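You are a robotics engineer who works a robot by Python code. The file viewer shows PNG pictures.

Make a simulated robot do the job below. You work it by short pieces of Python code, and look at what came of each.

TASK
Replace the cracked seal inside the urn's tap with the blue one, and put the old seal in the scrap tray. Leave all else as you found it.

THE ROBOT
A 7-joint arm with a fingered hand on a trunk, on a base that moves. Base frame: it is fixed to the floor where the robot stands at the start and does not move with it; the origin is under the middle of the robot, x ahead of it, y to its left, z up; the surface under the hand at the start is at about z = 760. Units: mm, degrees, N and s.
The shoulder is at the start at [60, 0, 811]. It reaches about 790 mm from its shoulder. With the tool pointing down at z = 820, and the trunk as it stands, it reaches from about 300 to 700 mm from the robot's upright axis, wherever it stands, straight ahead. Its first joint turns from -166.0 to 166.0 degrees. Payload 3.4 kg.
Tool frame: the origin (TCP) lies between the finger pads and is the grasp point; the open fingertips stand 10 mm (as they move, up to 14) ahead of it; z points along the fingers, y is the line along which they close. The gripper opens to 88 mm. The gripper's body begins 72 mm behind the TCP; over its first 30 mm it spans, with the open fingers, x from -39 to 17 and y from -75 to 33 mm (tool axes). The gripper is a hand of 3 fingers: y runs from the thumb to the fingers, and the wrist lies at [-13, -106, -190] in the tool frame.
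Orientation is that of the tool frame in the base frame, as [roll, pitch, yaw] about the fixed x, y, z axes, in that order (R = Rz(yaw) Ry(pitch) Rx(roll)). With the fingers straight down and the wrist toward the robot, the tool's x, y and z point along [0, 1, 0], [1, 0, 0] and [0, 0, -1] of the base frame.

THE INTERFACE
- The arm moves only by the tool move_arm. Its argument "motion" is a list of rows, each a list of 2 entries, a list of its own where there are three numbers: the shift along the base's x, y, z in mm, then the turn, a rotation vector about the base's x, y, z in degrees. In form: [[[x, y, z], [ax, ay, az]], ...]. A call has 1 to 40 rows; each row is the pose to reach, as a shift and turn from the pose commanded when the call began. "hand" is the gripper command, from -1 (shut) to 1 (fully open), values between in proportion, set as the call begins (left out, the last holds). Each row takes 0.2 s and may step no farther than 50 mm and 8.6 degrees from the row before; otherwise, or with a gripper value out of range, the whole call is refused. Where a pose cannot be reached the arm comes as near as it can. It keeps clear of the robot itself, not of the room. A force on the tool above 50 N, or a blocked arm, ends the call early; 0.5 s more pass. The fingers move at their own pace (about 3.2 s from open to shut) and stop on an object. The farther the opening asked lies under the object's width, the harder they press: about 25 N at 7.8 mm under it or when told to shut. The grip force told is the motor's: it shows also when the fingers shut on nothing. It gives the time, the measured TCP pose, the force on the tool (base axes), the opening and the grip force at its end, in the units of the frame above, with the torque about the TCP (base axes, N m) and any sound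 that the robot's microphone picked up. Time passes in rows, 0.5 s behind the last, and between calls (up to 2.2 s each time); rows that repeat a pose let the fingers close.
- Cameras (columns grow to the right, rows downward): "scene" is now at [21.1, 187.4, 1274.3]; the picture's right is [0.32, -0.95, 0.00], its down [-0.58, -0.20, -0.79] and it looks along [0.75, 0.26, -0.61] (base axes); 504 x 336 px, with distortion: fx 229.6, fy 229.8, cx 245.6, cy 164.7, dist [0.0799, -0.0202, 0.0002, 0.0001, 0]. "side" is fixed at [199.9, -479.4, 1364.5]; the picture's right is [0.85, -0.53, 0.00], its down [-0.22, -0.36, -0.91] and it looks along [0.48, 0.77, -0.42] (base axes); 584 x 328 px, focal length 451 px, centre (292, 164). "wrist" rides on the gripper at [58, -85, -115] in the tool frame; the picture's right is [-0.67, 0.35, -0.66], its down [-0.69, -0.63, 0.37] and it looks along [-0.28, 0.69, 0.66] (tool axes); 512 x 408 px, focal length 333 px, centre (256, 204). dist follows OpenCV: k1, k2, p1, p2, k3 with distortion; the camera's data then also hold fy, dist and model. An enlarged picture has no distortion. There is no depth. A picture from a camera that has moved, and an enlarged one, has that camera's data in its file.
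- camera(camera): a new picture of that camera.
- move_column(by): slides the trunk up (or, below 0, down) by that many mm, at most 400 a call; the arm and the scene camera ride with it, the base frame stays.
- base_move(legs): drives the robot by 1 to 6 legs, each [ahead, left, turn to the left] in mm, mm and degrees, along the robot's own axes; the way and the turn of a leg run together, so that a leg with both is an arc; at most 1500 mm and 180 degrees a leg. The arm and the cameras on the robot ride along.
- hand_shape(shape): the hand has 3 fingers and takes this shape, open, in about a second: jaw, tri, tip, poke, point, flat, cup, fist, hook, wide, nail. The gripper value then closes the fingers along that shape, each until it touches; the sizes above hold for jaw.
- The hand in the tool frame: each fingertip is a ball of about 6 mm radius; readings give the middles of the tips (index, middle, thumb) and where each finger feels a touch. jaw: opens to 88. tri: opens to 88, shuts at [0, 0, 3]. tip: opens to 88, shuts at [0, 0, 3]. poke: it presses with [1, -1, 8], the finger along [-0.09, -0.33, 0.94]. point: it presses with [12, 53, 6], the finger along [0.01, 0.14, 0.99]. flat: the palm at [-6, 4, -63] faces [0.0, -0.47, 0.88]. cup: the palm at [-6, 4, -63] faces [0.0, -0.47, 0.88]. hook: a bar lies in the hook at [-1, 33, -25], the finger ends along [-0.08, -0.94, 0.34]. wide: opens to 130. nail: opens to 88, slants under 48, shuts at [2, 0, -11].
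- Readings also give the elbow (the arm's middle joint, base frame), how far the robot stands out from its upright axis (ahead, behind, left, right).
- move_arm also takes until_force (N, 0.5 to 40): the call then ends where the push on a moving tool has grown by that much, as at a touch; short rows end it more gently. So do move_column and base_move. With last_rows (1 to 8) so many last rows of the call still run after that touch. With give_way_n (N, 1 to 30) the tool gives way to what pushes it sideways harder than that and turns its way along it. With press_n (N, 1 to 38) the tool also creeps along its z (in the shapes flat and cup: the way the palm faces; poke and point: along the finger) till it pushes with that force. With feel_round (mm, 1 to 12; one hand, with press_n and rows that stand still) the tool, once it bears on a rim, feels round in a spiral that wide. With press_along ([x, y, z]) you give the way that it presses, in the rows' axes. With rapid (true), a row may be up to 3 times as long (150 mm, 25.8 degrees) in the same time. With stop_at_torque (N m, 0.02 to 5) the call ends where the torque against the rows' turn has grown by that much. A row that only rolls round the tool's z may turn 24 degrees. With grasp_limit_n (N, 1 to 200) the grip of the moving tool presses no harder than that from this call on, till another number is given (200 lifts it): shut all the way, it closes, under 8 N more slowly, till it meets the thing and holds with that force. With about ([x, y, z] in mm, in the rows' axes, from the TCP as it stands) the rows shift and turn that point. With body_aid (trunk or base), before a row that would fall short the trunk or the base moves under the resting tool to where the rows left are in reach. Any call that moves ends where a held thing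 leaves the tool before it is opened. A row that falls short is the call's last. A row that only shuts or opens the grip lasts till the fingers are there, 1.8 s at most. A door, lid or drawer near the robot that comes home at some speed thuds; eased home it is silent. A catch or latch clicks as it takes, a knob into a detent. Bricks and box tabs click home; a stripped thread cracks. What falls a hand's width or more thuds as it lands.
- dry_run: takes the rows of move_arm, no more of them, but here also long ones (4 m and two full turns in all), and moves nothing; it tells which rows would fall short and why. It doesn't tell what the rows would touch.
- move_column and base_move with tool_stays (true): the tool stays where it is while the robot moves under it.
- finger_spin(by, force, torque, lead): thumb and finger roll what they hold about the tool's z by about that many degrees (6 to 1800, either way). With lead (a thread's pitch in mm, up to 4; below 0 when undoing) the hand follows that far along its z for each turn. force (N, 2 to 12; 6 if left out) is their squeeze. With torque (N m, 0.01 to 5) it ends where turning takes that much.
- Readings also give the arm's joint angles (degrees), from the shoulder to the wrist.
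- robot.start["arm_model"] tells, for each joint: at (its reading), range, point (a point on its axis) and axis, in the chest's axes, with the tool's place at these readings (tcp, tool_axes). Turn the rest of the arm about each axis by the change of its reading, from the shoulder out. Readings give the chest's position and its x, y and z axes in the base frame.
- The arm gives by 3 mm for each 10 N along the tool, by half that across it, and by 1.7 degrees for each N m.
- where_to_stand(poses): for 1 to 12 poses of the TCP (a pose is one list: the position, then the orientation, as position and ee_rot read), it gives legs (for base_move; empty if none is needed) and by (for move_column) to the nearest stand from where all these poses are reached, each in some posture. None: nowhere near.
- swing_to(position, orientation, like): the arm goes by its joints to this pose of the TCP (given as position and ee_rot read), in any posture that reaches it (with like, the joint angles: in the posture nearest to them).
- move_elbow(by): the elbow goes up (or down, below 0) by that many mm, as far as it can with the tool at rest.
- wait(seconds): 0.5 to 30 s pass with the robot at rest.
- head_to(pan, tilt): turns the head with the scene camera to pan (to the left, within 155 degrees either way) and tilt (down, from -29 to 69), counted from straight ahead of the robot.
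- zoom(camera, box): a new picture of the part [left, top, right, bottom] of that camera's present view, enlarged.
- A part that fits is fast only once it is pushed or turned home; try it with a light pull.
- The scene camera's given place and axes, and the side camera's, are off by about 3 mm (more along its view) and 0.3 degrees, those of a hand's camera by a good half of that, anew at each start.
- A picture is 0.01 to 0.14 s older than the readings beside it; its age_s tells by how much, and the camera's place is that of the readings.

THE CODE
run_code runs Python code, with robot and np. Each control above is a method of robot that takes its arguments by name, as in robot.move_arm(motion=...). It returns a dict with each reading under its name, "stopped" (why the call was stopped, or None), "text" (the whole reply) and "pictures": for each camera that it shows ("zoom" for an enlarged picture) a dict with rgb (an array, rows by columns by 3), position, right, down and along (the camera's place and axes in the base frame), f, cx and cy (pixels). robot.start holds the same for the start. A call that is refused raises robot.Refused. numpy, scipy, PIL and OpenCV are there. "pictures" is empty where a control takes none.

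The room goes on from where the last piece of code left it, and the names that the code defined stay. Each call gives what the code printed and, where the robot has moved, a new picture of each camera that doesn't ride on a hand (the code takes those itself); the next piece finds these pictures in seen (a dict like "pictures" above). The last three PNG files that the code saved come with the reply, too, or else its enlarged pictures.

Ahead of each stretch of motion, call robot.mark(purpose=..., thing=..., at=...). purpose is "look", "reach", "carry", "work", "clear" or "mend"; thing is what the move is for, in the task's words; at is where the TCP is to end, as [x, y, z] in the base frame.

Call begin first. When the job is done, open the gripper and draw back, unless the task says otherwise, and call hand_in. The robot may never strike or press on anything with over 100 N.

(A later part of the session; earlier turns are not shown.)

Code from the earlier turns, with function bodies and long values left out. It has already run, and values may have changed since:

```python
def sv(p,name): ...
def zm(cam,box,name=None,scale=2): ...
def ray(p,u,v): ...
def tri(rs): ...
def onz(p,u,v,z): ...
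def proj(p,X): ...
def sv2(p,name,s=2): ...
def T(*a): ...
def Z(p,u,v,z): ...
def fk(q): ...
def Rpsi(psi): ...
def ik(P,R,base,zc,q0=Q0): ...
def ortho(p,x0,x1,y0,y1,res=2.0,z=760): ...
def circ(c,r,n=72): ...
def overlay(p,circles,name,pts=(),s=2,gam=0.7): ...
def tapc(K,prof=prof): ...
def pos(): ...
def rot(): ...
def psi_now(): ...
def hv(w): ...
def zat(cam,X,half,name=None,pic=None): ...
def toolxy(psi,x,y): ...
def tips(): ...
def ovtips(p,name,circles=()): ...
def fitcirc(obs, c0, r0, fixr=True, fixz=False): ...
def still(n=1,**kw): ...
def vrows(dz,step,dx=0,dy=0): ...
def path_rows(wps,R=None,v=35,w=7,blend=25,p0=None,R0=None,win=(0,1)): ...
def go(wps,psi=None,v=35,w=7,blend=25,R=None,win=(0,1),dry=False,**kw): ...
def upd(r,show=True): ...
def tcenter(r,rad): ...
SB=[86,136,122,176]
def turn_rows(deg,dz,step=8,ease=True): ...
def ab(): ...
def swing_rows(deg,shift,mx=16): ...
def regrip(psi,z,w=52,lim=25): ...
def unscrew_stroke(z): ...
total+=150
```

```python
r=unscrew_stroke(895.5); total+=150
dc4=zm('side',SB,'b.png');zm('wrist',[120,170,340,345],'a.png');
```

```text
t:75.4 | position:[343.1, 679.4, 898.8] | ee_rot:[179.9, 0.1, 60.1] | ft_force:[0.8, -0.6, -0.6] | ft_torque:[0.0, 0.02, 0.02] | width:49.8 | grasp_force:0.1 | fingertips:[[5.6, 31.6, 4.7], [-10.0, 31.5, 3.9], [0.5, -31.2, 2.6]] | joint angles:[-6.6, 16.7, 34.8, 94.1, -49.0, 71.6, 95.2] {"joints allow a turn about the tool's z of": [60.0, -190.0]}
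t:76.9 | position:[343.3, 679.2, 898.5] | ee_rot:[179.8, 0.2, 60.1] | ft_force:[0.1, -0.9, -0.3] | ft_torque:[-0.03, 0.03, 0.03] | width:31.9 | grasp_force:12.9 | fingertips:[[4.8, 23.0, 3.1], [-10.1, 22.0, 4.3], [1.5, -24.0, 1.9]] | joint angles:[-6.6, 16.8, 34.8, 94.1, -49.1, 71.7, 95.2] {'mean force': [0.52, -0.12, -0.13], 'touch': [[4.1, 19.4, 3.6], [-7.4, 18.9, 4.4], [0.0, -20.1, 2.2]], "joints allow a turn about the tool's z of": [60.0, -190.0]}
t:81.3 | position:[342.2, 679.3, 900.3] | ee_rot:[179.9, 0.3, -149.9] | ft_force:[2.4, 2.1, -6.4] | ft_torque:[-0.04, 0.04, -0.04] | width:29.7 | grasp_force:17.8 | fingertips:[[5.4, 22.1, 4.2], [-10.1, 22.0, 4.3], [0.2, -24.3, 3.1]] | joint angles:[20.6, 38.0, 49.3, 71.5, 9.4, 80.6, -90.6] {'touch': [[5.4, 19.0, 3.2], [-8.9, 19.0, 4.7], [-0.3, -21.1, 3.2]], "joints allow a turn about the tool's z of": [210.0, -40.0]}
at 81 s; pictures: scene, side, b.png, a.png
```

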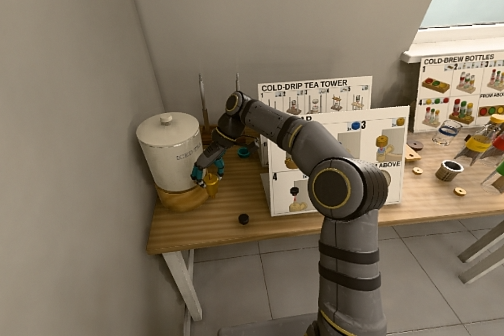

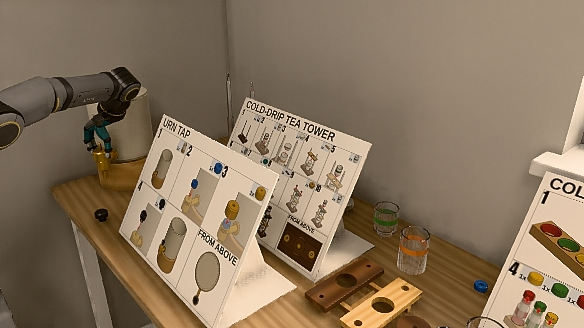

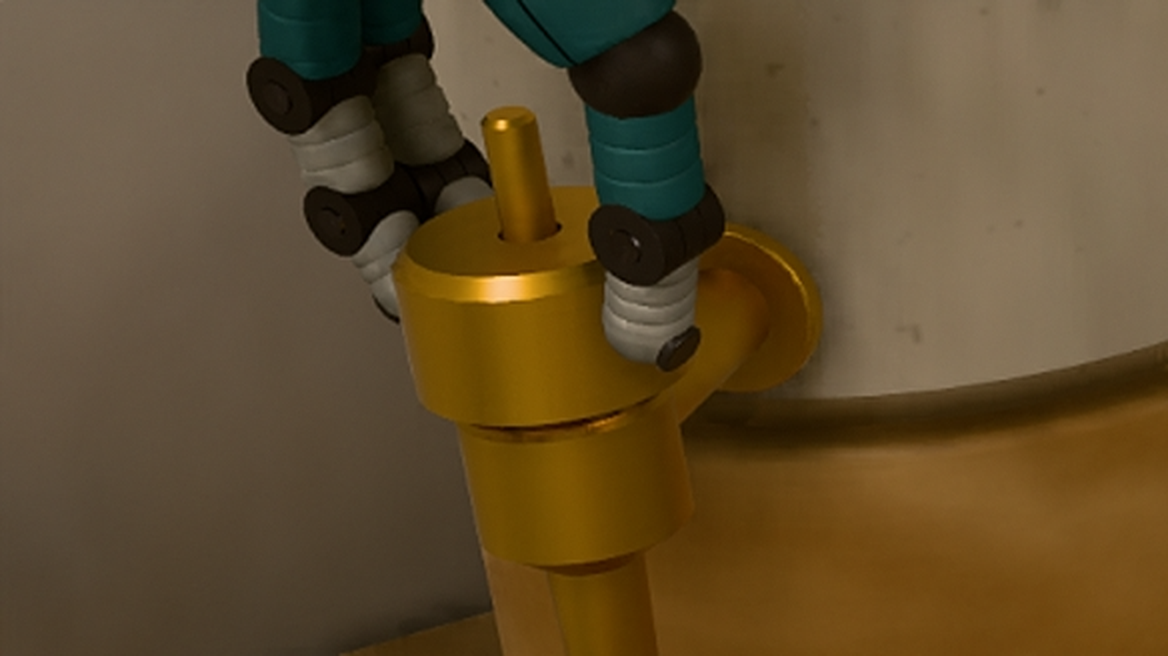

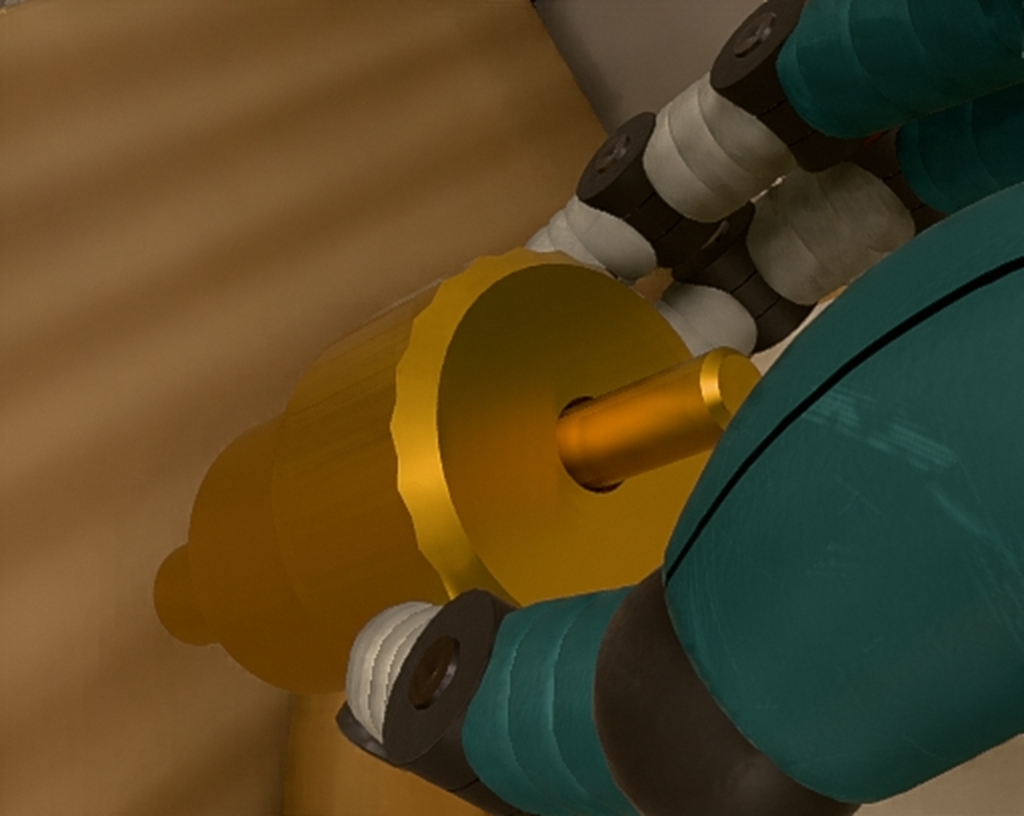

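```python
r=unscrew_stroke(894.5); total+=150
dc4=zm('side',SB,'b.png');zm('wrist',[120,170,340,345],'a.png');
print(total)
```

```text
t:86.8 | position:[342.5, 681.0, 896.2] | ee_rot:[179.9, 0.1, 59.7] | ft_force:[0.3, -0.4, 0.4] | ft_torque:[0.0, 0.01, -0.03] | width:50.4 | grasp_force:0.0 | fingertips:[[4.8, 31.5, 2.6], [-9.7, 31.0, 3.2], [-0.1, -32.4, 3.0]] | joint angles:[-7.1, 17.2, 34.5, 94.0, -49.3, 71.8, 96.2] {"joints allow a turn about the tool's z of": [60.0, -190.0]}
t:88.3 | position:[343.5, 679.0, 893.9] | ee_rot:[179.9, 0.1, 59.8] | ft_force:[0.2, 0.2, 0.0] | ft_torque:[0.03, -0.02, 0.01] | width:33.3 | grasp_force:17.9 | fingertips:[[5.4, 22.7, 2.6], [-9.6, 23.6, 2.6], [0.4, -22.7, 1.5]] | joint angles:[-7.1, 17.2, 34.5, 94.2, -49.4, 71.6, 96.1] {'mean force': [0.78, -0.51, 0.05], 'touch': [[4.7, 19.4, 3.7], [-8.2, 19.3, 3.5], [-0.6, -19.9, 2.3]], "joints allow a turn about the tool's z of": [60.0, -190.0]}
t:92.6 | position:[343.4, 679.2, 898.3] | ee_rot:[180.0, 0.2, -150.5] | ft_force:[0.8, 0.3, -9.9] | ft_torque:[0.01, 0.04, -0.02] | width:30.9 | grasp_force:18.0 | fingertips:[[4.6, 22.1, 3.0], [-9.6, 21.1, 3.3], [1.9, -24.9, 2.0]] | joint angles:[21.7, 38.5, 51.1, 72.2, 8.2, 79.6, -89.4] {'touch': [[5.2, 18.9, 3.0], [-8.7, 18.8, 3.8], [1.7, -21.1, 1.9]], "joints allow a turn about the tool's z of": [210.0, -40.0]}
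900
at 93 s; pictures: scene, side, b.png, a.png
```

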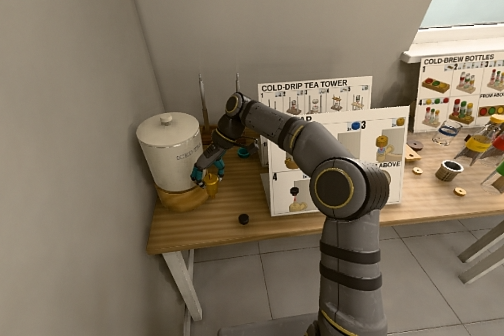

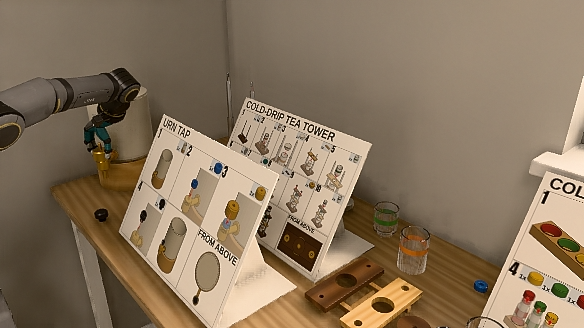

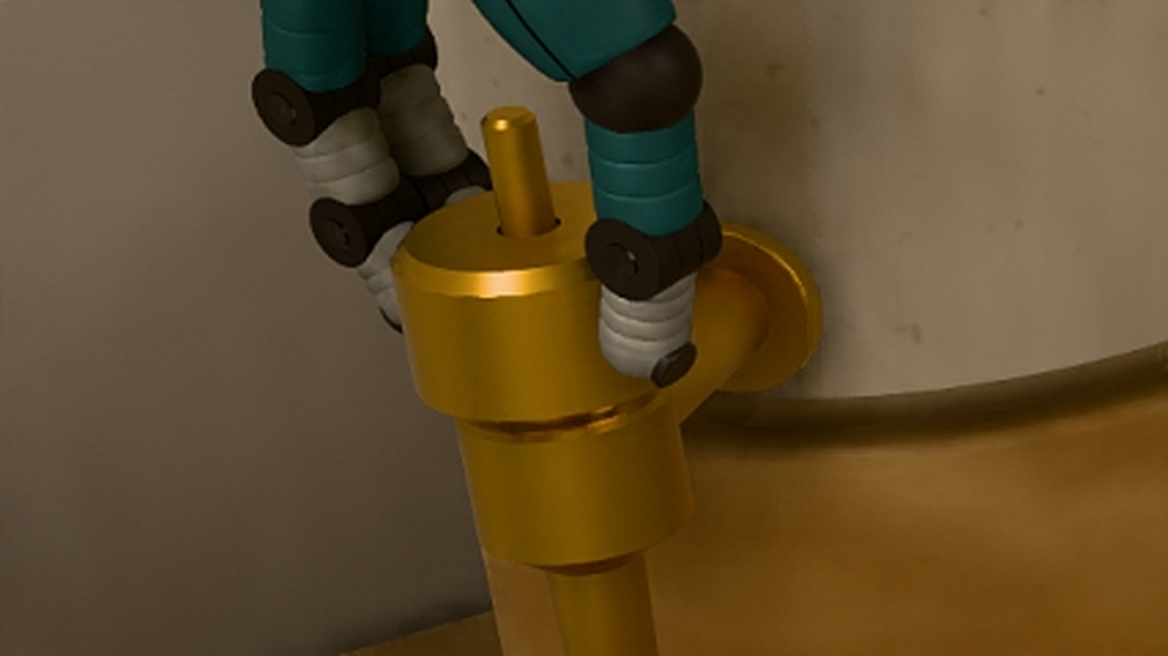

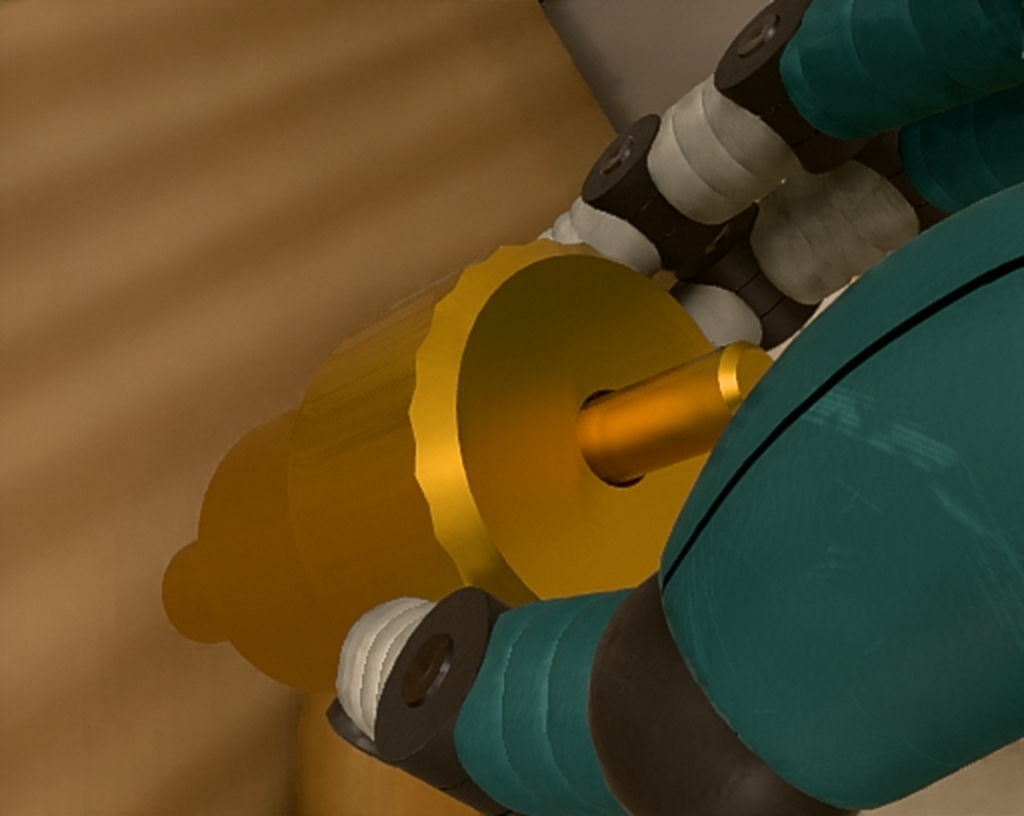

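```python
def unscrew_stroke(z):
    regrip(-30,z,w=50,lim=18)
    rows=turn_rows(150,0.9,8.4)
    n=len(rows)
    for i,row in enumerate(rows): row[0][2]+=float(2.6*np.clip((i-(n-8))/6,0,1))
    return upd(robot.move_arm(motion=rows,about=ab(),stop_at_torque=1.0))
r=unscrew_stroke(896); total+=150
dc4=zm('side',SB,'b.png');zm('wrist',[120,170,340,345],'a.png');
print(total)
```

```text
t:97.9 | position:[343.8, 679.2, 898.6] | ee_rot:[179.8, -0.1, 60.4] | ft_force:[0.4, 0.6, -0.2] | ft_torque:[0.03, -0.02, 0.0] | width:49.7 | grasp_force:0.0 | fingertips:[[5.2, 30.9, 2.4], [-8.9, 30.8, 4.6], [-0.8, -31.5, 1.5]] | joint angles:[-6.7, 17.0, 35.0, 94.0, -49.3, 71.4, 95.4] {"joints allow a turn about the tool's z of": [60.0, -190.0]}
t:99.4 | position:[344.2, 679.1, 898.2] | ee_rot:[180.0, 0.0, 60.5] | ft_force:[1.8, -0.6, -0.2] | ft_torque:[0.02, 0.02, 0.01] | width:33.1 | grasp_force:11.9 | fingertips:[[4.8, 23.4, 2.8], [-9.1, 23.6, 3.4], [-0.7, -22.7, 1.9]] | joint angles:[-6.6, 17.0, 35.0, 94.0, -49.3, 71.3, 95.2] {'mean force': [0.9, -0.27, 0.16], 'touch': [[3.6, 20.2, 2.9], [-7.3, 19.7, 3.2], [-0.6, -18.7, 1.9]], "joints allow a turn about the tool's z of": [60.0, -190.0]}
t:103.8 | position:[340.7, 679.4, 899.8] | ee_rot:[179.9, 0.3, -150.1] | ft_force:[0.6, -5.7, -6.0] | ft_torque:[-0.07, -0.04, -0.08] | width:30.3 | grasp_force:17.9 | fingertips:[[6.5, 20.1, 2.8], [-9.1, 20.3, 4.5], [0.5, -25.2, 2.3]] | joint angles:[21.5, 38.3, 51.1, 72.2, 8.3, 79.8, -89.7] {'touch': [[5.8, 17.2, 3.0], [-7.4, 17.2, 4.0], [1.1, -22.9, 3.0]], "joints allow a turn about the tool's z of": [210.0, -40.0]}
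1050
at 104 s; pictures: scene, side, b.png, a.png
```

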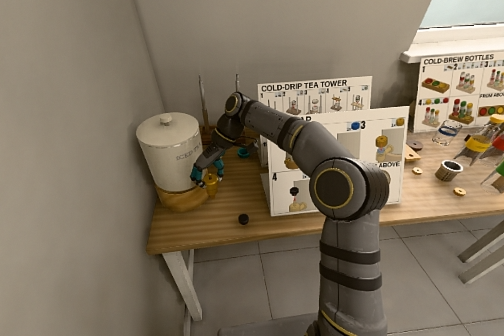

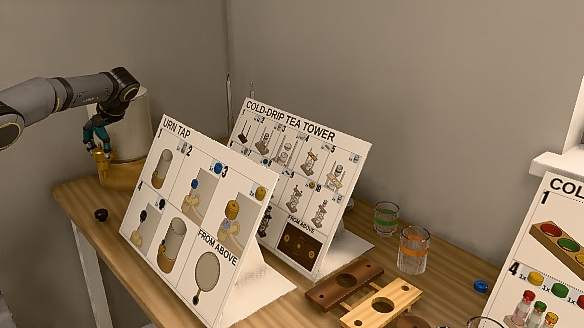

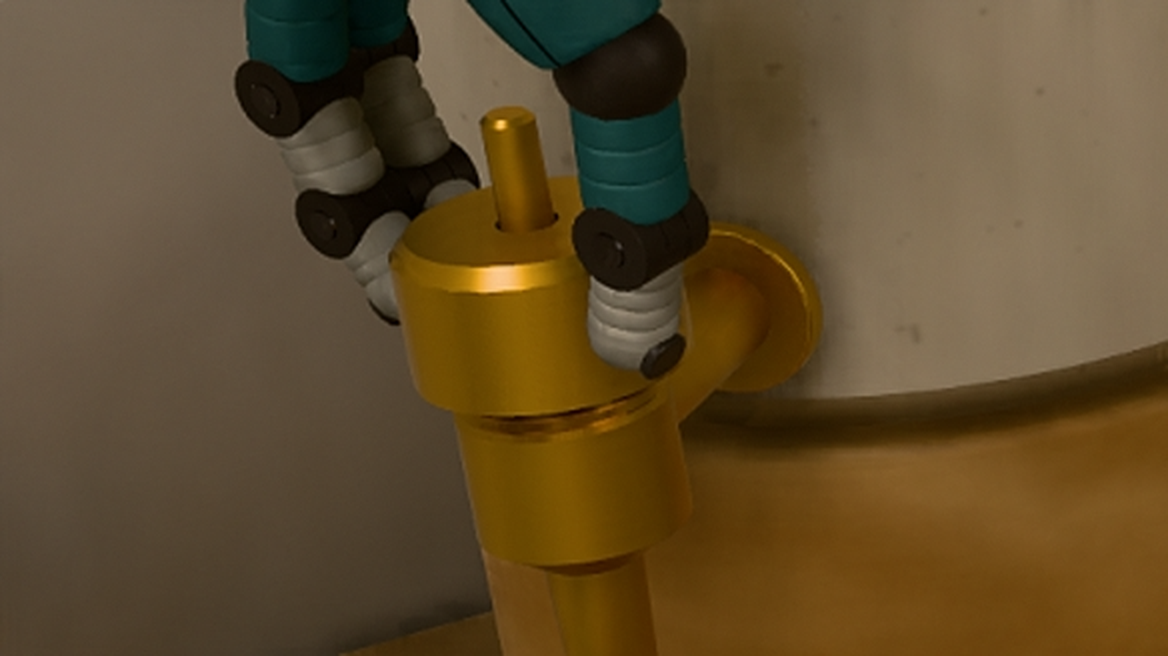

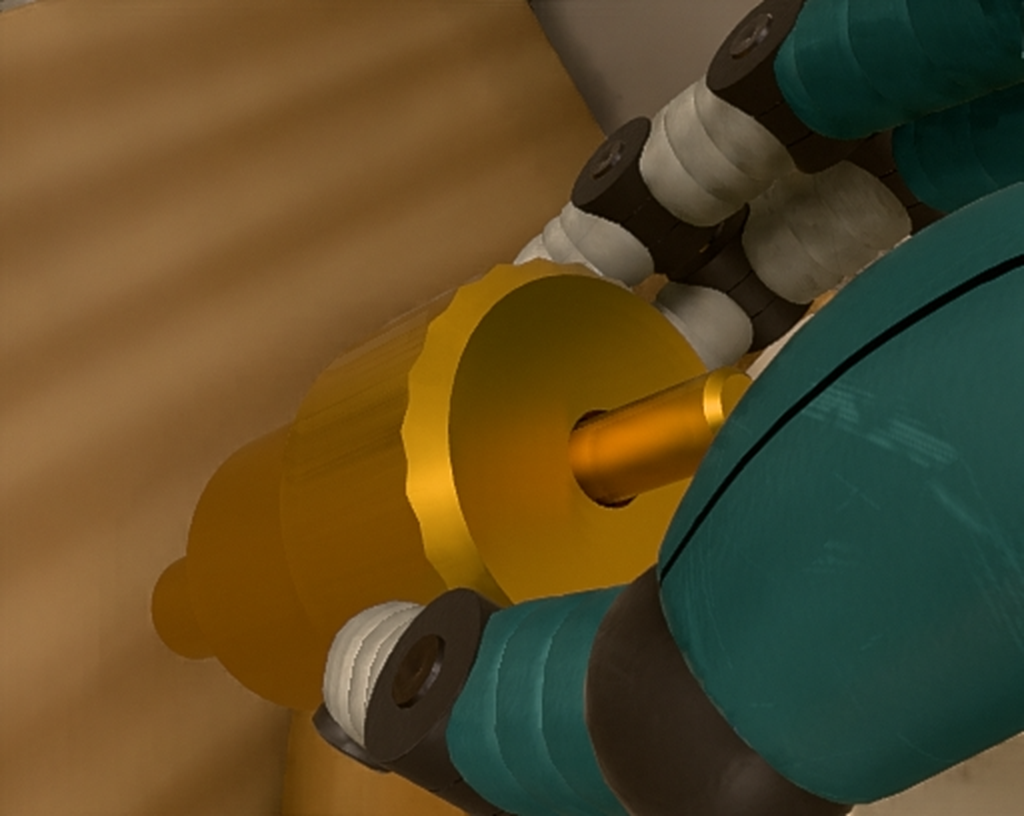

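```python
AXS=np.array([342.9,678.7,0])
r=unscrew_stroke(897); total+=150
dc4=zm('side',SB,'b.png');zm('wrist',[120,170,340,345],'a.png');
print(total)
```

```text
t:108.8 | position:[342.6, 680.3, 899.8] | ee_rot:[179.9, -0.1, 60.3] | ft_force:[-0.1, 0.1, 0.2] | ft_torque:[-0.02, -0.02, 0.02] | width:50.5 | grasp_force:0.0 | fingertips:[[5.1, 30.1, 3.6], [-8.7, 31.0, 3.8], [0.5, -32.2, 2.2]] | joint angles:[-5.3, 17.2, 36.5, 94.0, -49.6, 71.8, 95.5] {"joints allow a turn about the tool's z of": [60.0, -190.0]}
t:110.3 | position:[343.6, 680.7, 898.9] | ee_rot:[179.9, 0.0, 60.4] | ft_force:[2.4, -1.0, -0.4] | ft_torque:[-0.04, -0.05, -0.05] | width:33.0 | grasp_force:13.0 | fingertips:[[4.6, 23.6, 2.9], [-9.5, 22.2, 2.9], [1.1, -24.8, 2.6]] | joint angles:[-5.3, 17.3, 36.5, 93.9, -49.7, 71.7, 95.4] {'mean force': [1.02, -0.69, 0.12], 'touch': [[3.8, 19.9, 3.8], [-8.5, 18.7, 2.6], [0.0, -20.6, 1.3]], "joints allow a turn about the tool's z of": [60.0, -190.0]}
t:114.6 | position:[341.5, 678.4, 901.5] | ee_rot:[-180.0, 0.2, -149.8] | ft_force:[0.4, 1.0, -1.1] | ft_torque:[-0.01, 0.03, 0.02] | width:33.6 | grasp_force:12.8 | fingertips:[[4.3, 22.4, 2.3], [-9.5, 22.7, 3.2], [1.1, -24.8, 2.6]] | joint angles:[21.6, 38.7, 51.3, 71.4, 7.9, 80.7, -89.6] {'touch': [[3.4, 19.0, 3.5], [-8.8, 18.3, 3.0], [0.2, -21.3, 2.1]], "joints allow a turn about the tool's z of": [210.0, -40.0]}
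1200
at 115 s; pictures: scene, side, b.png, a.png
```

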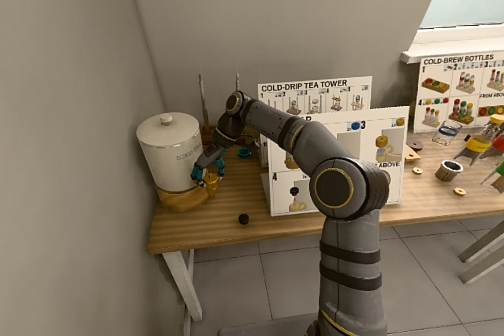

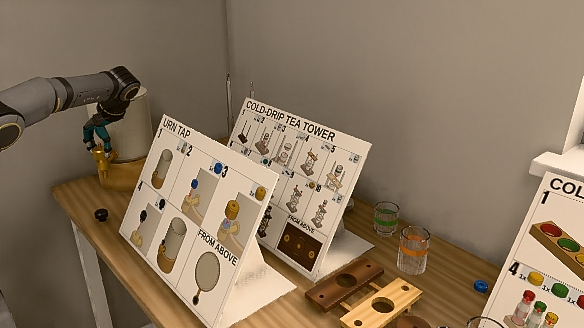

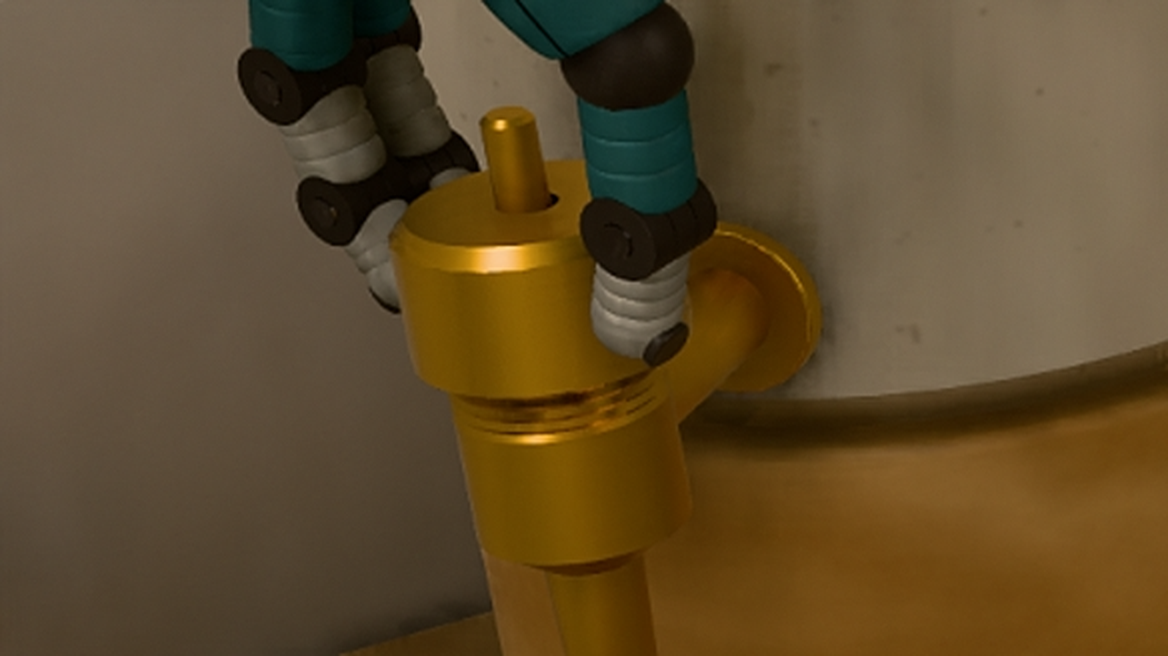

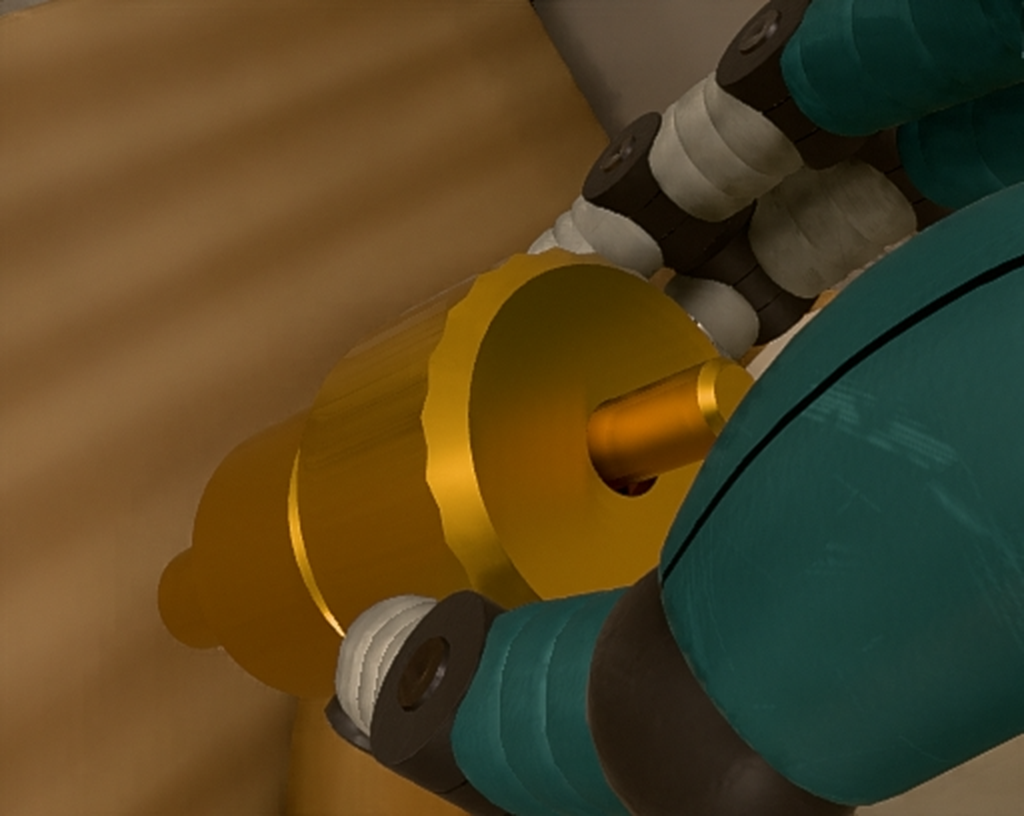

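```python
cap_free=(pos(),rot())
robot.mark(purpose='carry',thing="tap's brass cap",at=[283,748,772])
r=upd(robot.move_arm(motion=[[[-0.3,0.2,z],[0,0,0]] for z in (2,6,11,16,21,26,31,36,41,46,51)],until_force=6))
zat('side',[343,678,915],55,'b.png');zm('wrist',[100,150,360,360],'a.png'); sseal=zat('scene',[343,678,905],50,'c.png');
```

```text
t:117.2 | position:[339.7, 676.6, 954.5] | ee_rot:[-179.9, 0.1, -149.9] | ft_force:[0.2, 0.3, -0.6] | ft_torque:[0.01, 0.04, 0.0] | width:31.2 | grasp_force:18.1 | fingertips:[[4.3, 22.4, 2.3], [-10.2, 21.9, 3.3], [0.0, -24.2, 2.4]] | joint angles:[19.3, 37.4, 51.7, 62.7, 8.4, 88.6, -85.6] {'touch': [[4.8, 18.9, 3.3], [-9.0, 19.3, 3.8], [0.1, -20.7, 2.7]], "joints allow a turn about the tool's z of": [200.0, -20.0]}
at 117 s; pictures: scene, side, b.png, a.png, c.png
```

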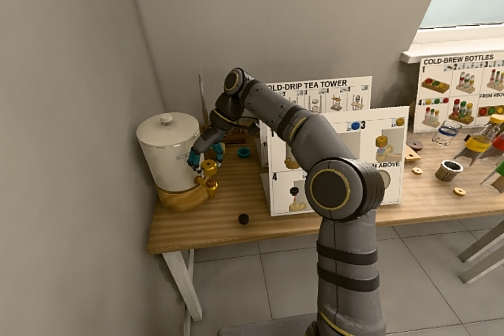

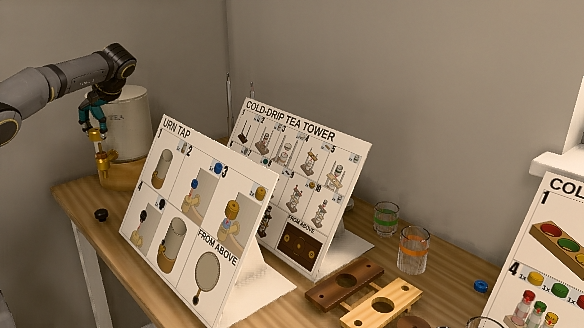

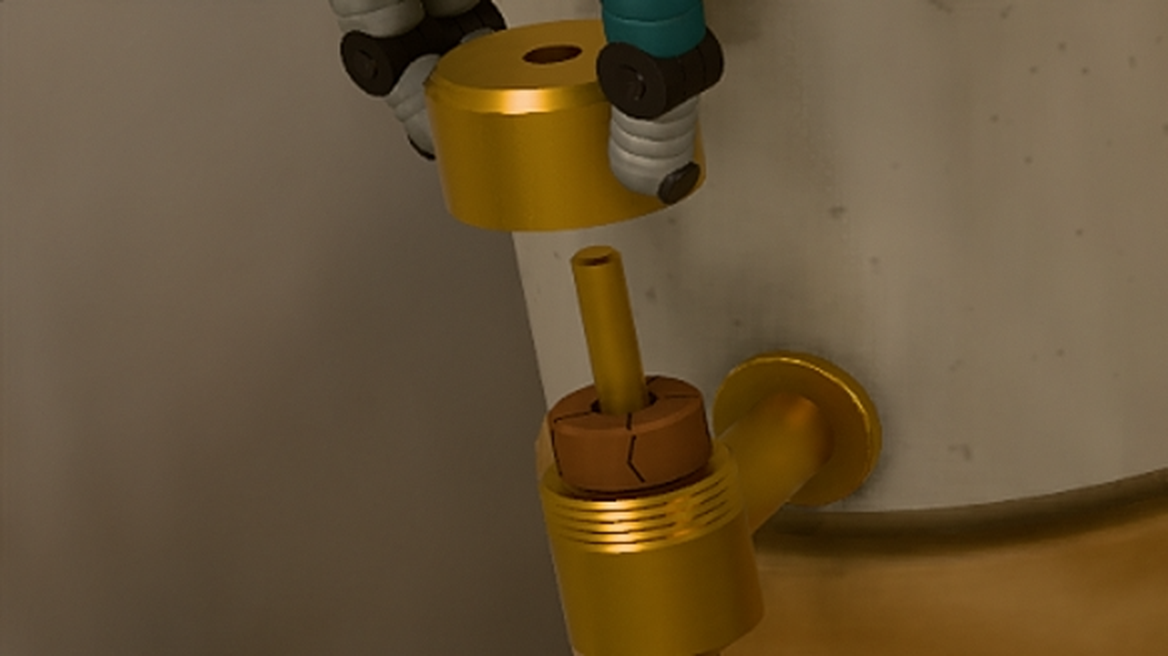

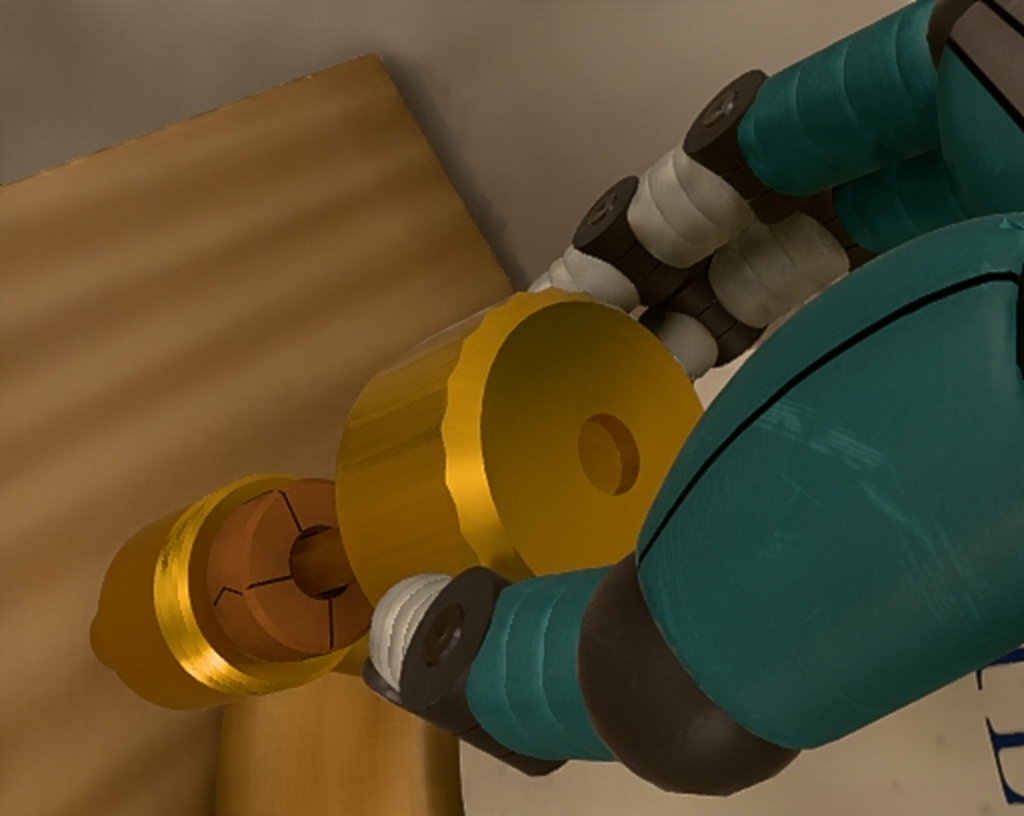

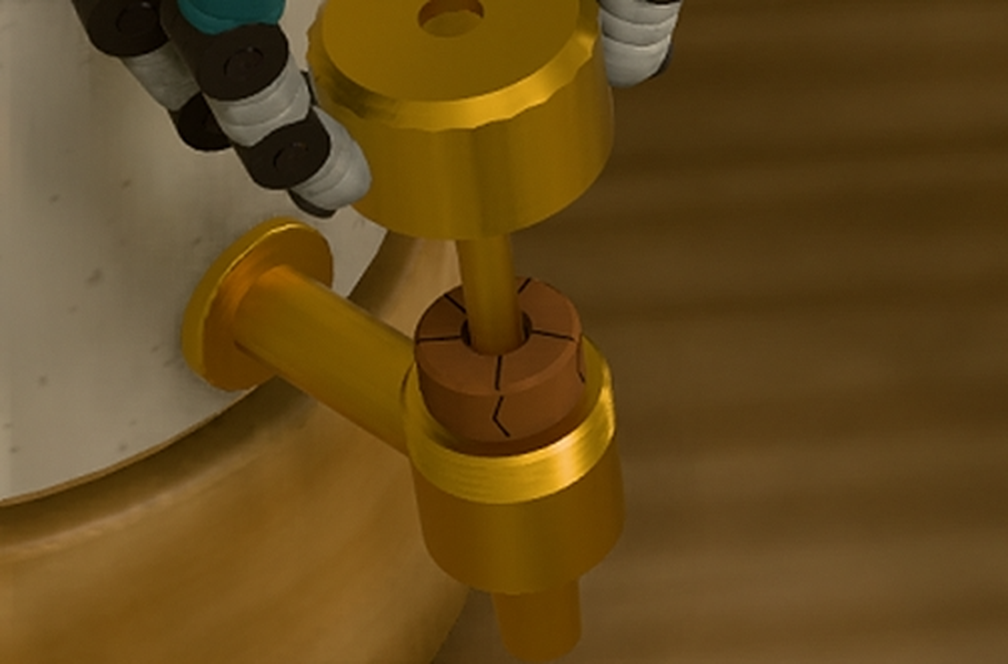

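```python
go([[283,748,950],[283,748,782]],psi=35,win=(0,0.55),w=8,blend=35,dry=True)
go([[283,748,950],[283,748,782]],psi=35,win=(0,0.55),w=8,blend=35)
r=upd(robot.move_arm(motion=[[[0,0,z],[0,0,0]] for z in (-3,-6,-7.5,-9,-10,-11,-12,-13,-14,-15,-16,-17)],until_force=2.0))
zat('side',pos(),45,'b.png');zm('wrist',[120,170,340,345],'a.png');
dseal_old=zm('side',SB,'c.png')
```

```text
21 every row is in reach
fingertips at the last pose, as now bent (base frame): [[299.0, 766.0, 779.0], [307.0, 754.0, 777.0], [264.0, 735.0, 779.0]]
t:122.0 | position:[283.6, 750.2, 779.7] | ee_rot:[179.9, 0.0, 125.4] | ft_force:[0.4, -0.4, -1.4] | ft_torque:[0.01, 0.01, 0.02] | width:30.6 | grasp_force:17.8 | fingertips:[[4.3, 22.4, 2.3], [-10.2, 21.9, 3.3], [0.0, -24.2, 2.4]] | joint angles:[-6.8, 15.2, 31.2, 119.5, -52.7, 16.3, 55.8] {'touch': [[3.6, 19.9, 2.6], [-8.6, 19.1, 4.4], [-1.0, -21.0, 2.7]], "joints allow a turn about the tool's z of": [160.0, -170.0]}
t:123.7 | position:[283.4, 750.2, 771.9] | ee_rot:[179.9, 0.1, 125.4] | ft_force:[0.4, 0.0, -1.0] | ft_torque:[-0.02, 0.02, 0.01] | width:31.1 | grasp_force:18.2 | fingertips:[[4.0, 21.0, 3.4], [-9.3, 21.6, 3.3], [-0.5, -24.5, 3.2]] | joint angles:[-9.1, 16.0, 28.8, 119.9, -56.2, 15.4, 59.4] {'stopped': "stopped in row 6: the force on the tool changed by as much as was asked; the commanded pose now lies on the row's line, as far along as the tool got", 'touch': [[4.2, 18.1, 2.8], [-9.4, 18.6, 3.2], [-0.1, -21.0, 3.1]], "joints allow a turn about the tool's z of": [160.0, 0.0]}
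at 124 s; pictures: scene, side, b.png, a.png, c.png
```

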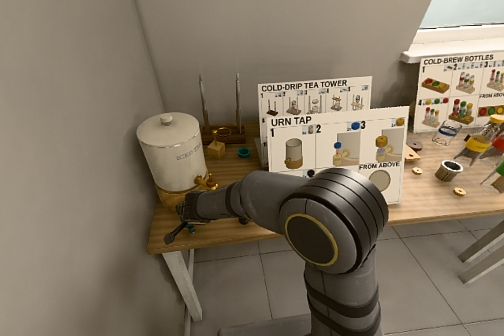

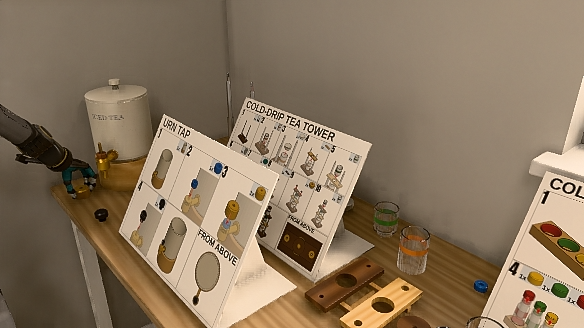

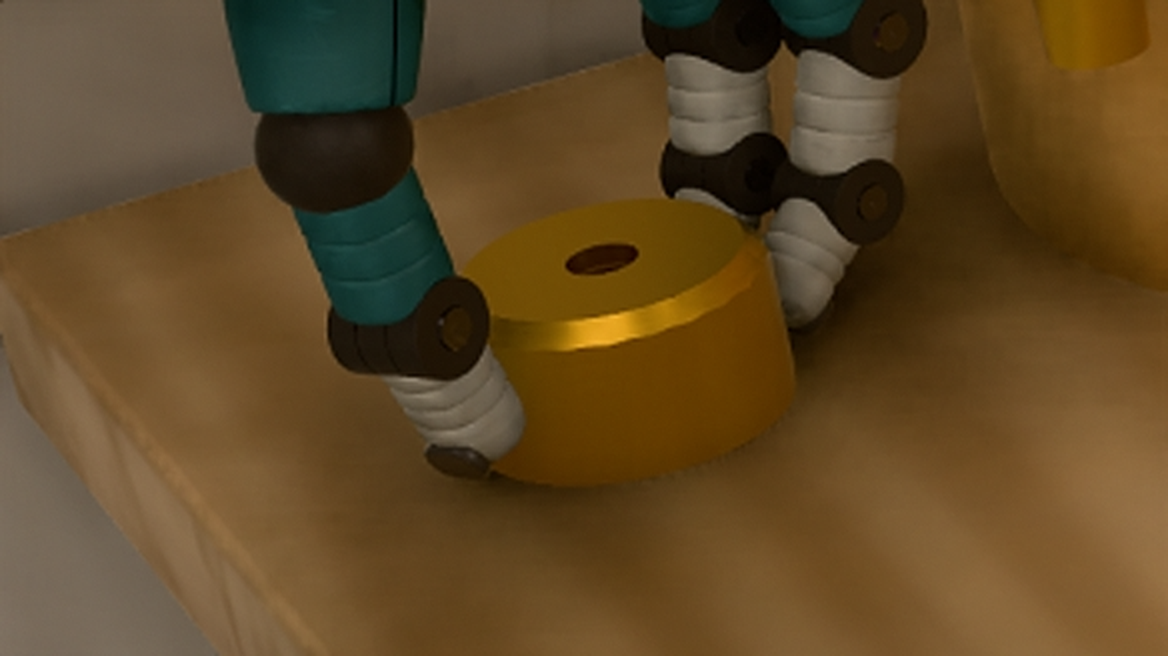

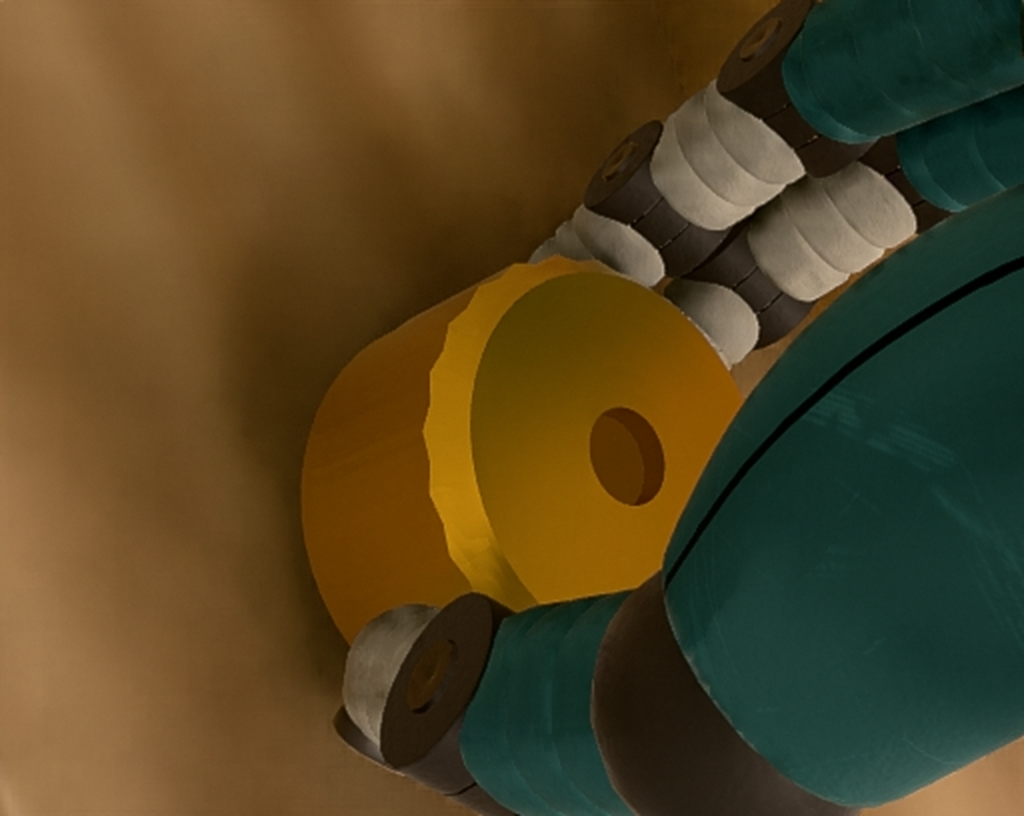

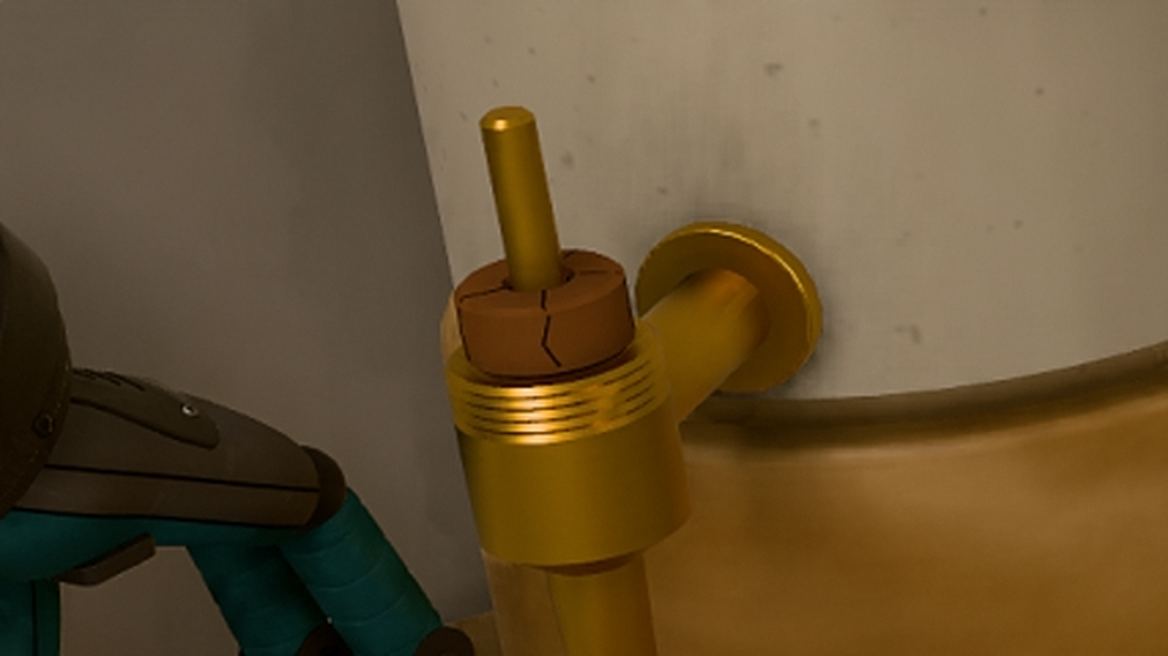

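```python
cap_set=(pos(),rot())
robot.mark(purpose='clear',thing="tap's brass cap",at=list(pos()))
still(1,hand=hv(52))
AXS=np.array([343.1,678.4,0])
t=AXS-toolxy(28,-1.5,-0.8)
robot.mark(purpose='reach',thing="cracked seal",at=[t[0],t[1],897])
p=pos()
go([[p[0],p[1],955],t+[0,0,955],t+[0,0,920]],psi=28,blend=22)
wz7=zm('wrist',[100,140,360,350],'a.png')
dz7=zm('side',[82,124,122,172],'b.png')
```

```text
t:125.0 | position:[283.0, 749.5, 773.1] | ee_rot:[179.9, 0.0, 125.4] | ft_force:[0.5, -0.4, 0.6] | ft_torque:[-0.03, 0.01, 0.02] | width:51.9 | grasp_force:0.1 | fingertips:[[4.8, 32.8, 2.4], [-9.5, 31.8, 2.7], [-0.5, -33.5, 2.9]] | joint angles:[-9.3, 16.2, 28.6, 119.7, -56.4, 15.4, 59.6] {'mean force': [-0.25, -0.2, 0.0], "joints allow a turn about the tool's z of": [160.0, 0.0]}
t:127.6 | position:[345.5, 679.8, 917.5] | ee_rot:[179.8, 0.0, 117.7] | ft_force:[-0.7, -0.4, 1.0] | ft_torque:[0.0, 0.01, 0.02] | width:51.9 | grasp_force:0.0 | fingertips:[[4.8, 32.8, 2.4], [-9.5, 31.8, 2.7], [-0.5, -33.5, 2.9]] | joint angles:[12.3, 2.2, 35.7, 105.9, -6.8, 35.5, 8.9] {"joints allow a turn about the tool's z of": [110.0, -120.0]}
at 128 s; pictures: scene, side, a.png, b.png
```

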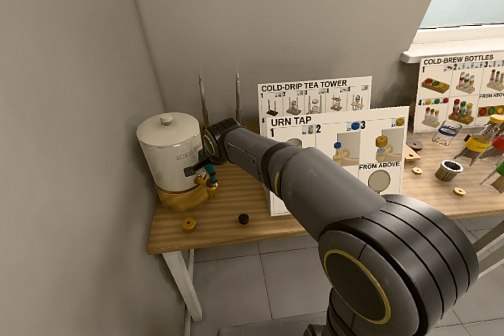

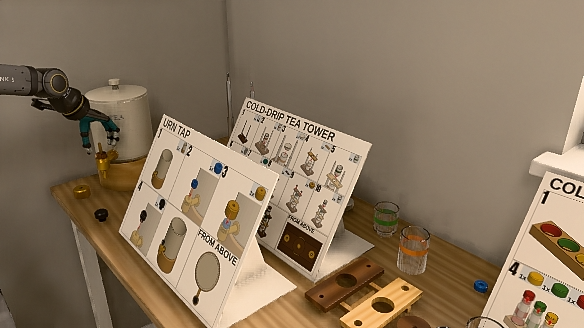

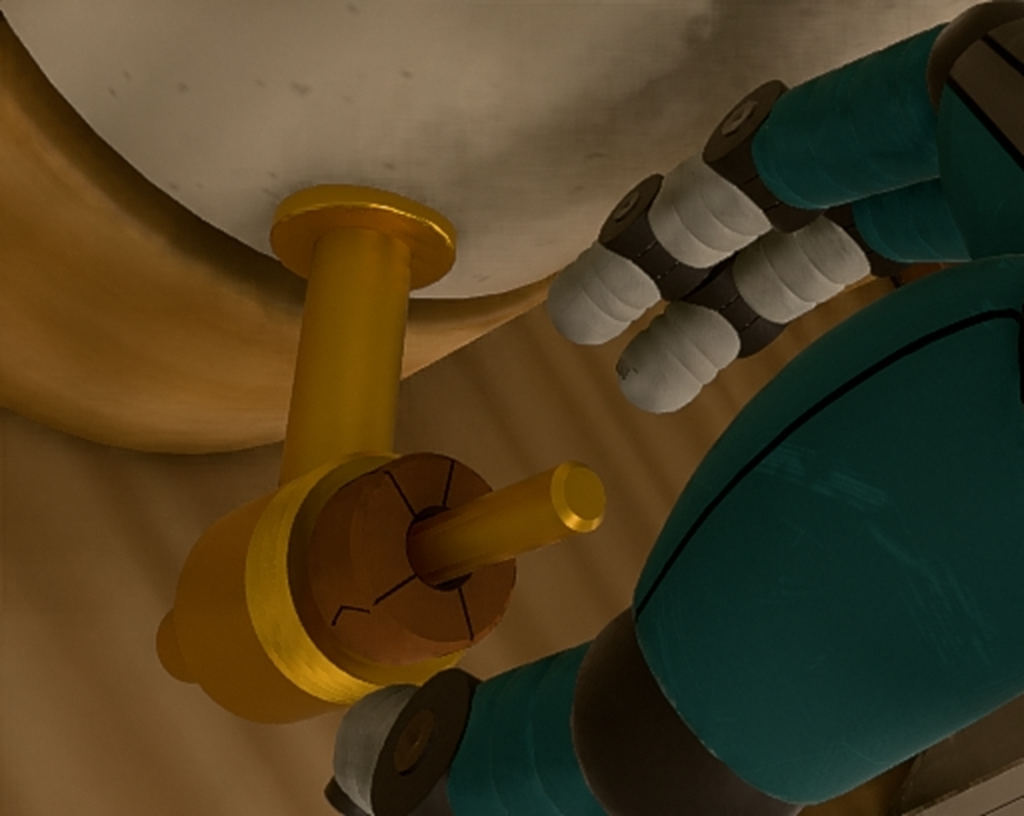

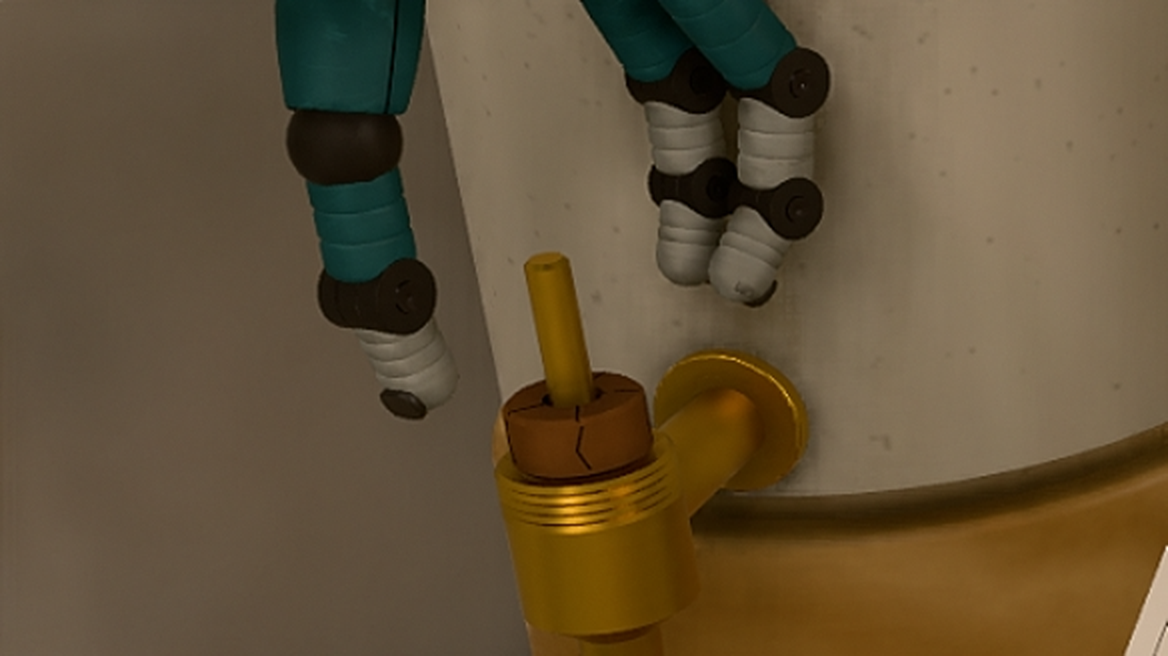

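```python
def side_off(p,px):
    # px: observed centres of index, middle, thumb (2x px)
    d=np.array(px)-proj(p,tips())*2
    return d.mean(0),d
off,d=side_off(dz7,[(688,253),(741,270),(424,378)]); print(off,d)
def T2(w,uw,s,us,off): return T((w,uw[0]+3,uw[1]-2),(s,us[0]-off[0],us[1]-off[1]))
a=T2(wz7,(584,496),dz7,(546,259),off); b=T2(wz7,(440,546),dz7,(575,396),off)
print('stem top',a,'seal top',b)
print(rot().inv().apply(b[0]-pos()))
st=[(349,533),(365,485),(400,459),(440,454),(480,474),(515,570),(497,622),(450,641),(400,627),(365,590)]
print(fitcirc([(wz7,st)],b[0],12.5,True),fitcirc([(wz7,st)],b[0]-[0,0,.8],12.5,False,True))
```

```text
[ 12. -13.] [[  5.3 -11.6]
 [ 11.4 -12.2]
 [ 19.3 -15.3]]
stem top (array([342.8, 678.5, 926.7]), array([0.8, 0.8])) seal top (array([343.1, 679. , 898.7]), array([0.9, 0.9]))
[ 0.4 -2.6 18.8]
(array([344.6, 678.7, 893.8,  12.5]), np.float64(2.1907953775879703)) (array([341.7, 679.1, 897.9,  12.1]), np.float64(2.1916286539184937))
at 128 s; pictures: none, as the robot has not moved
```

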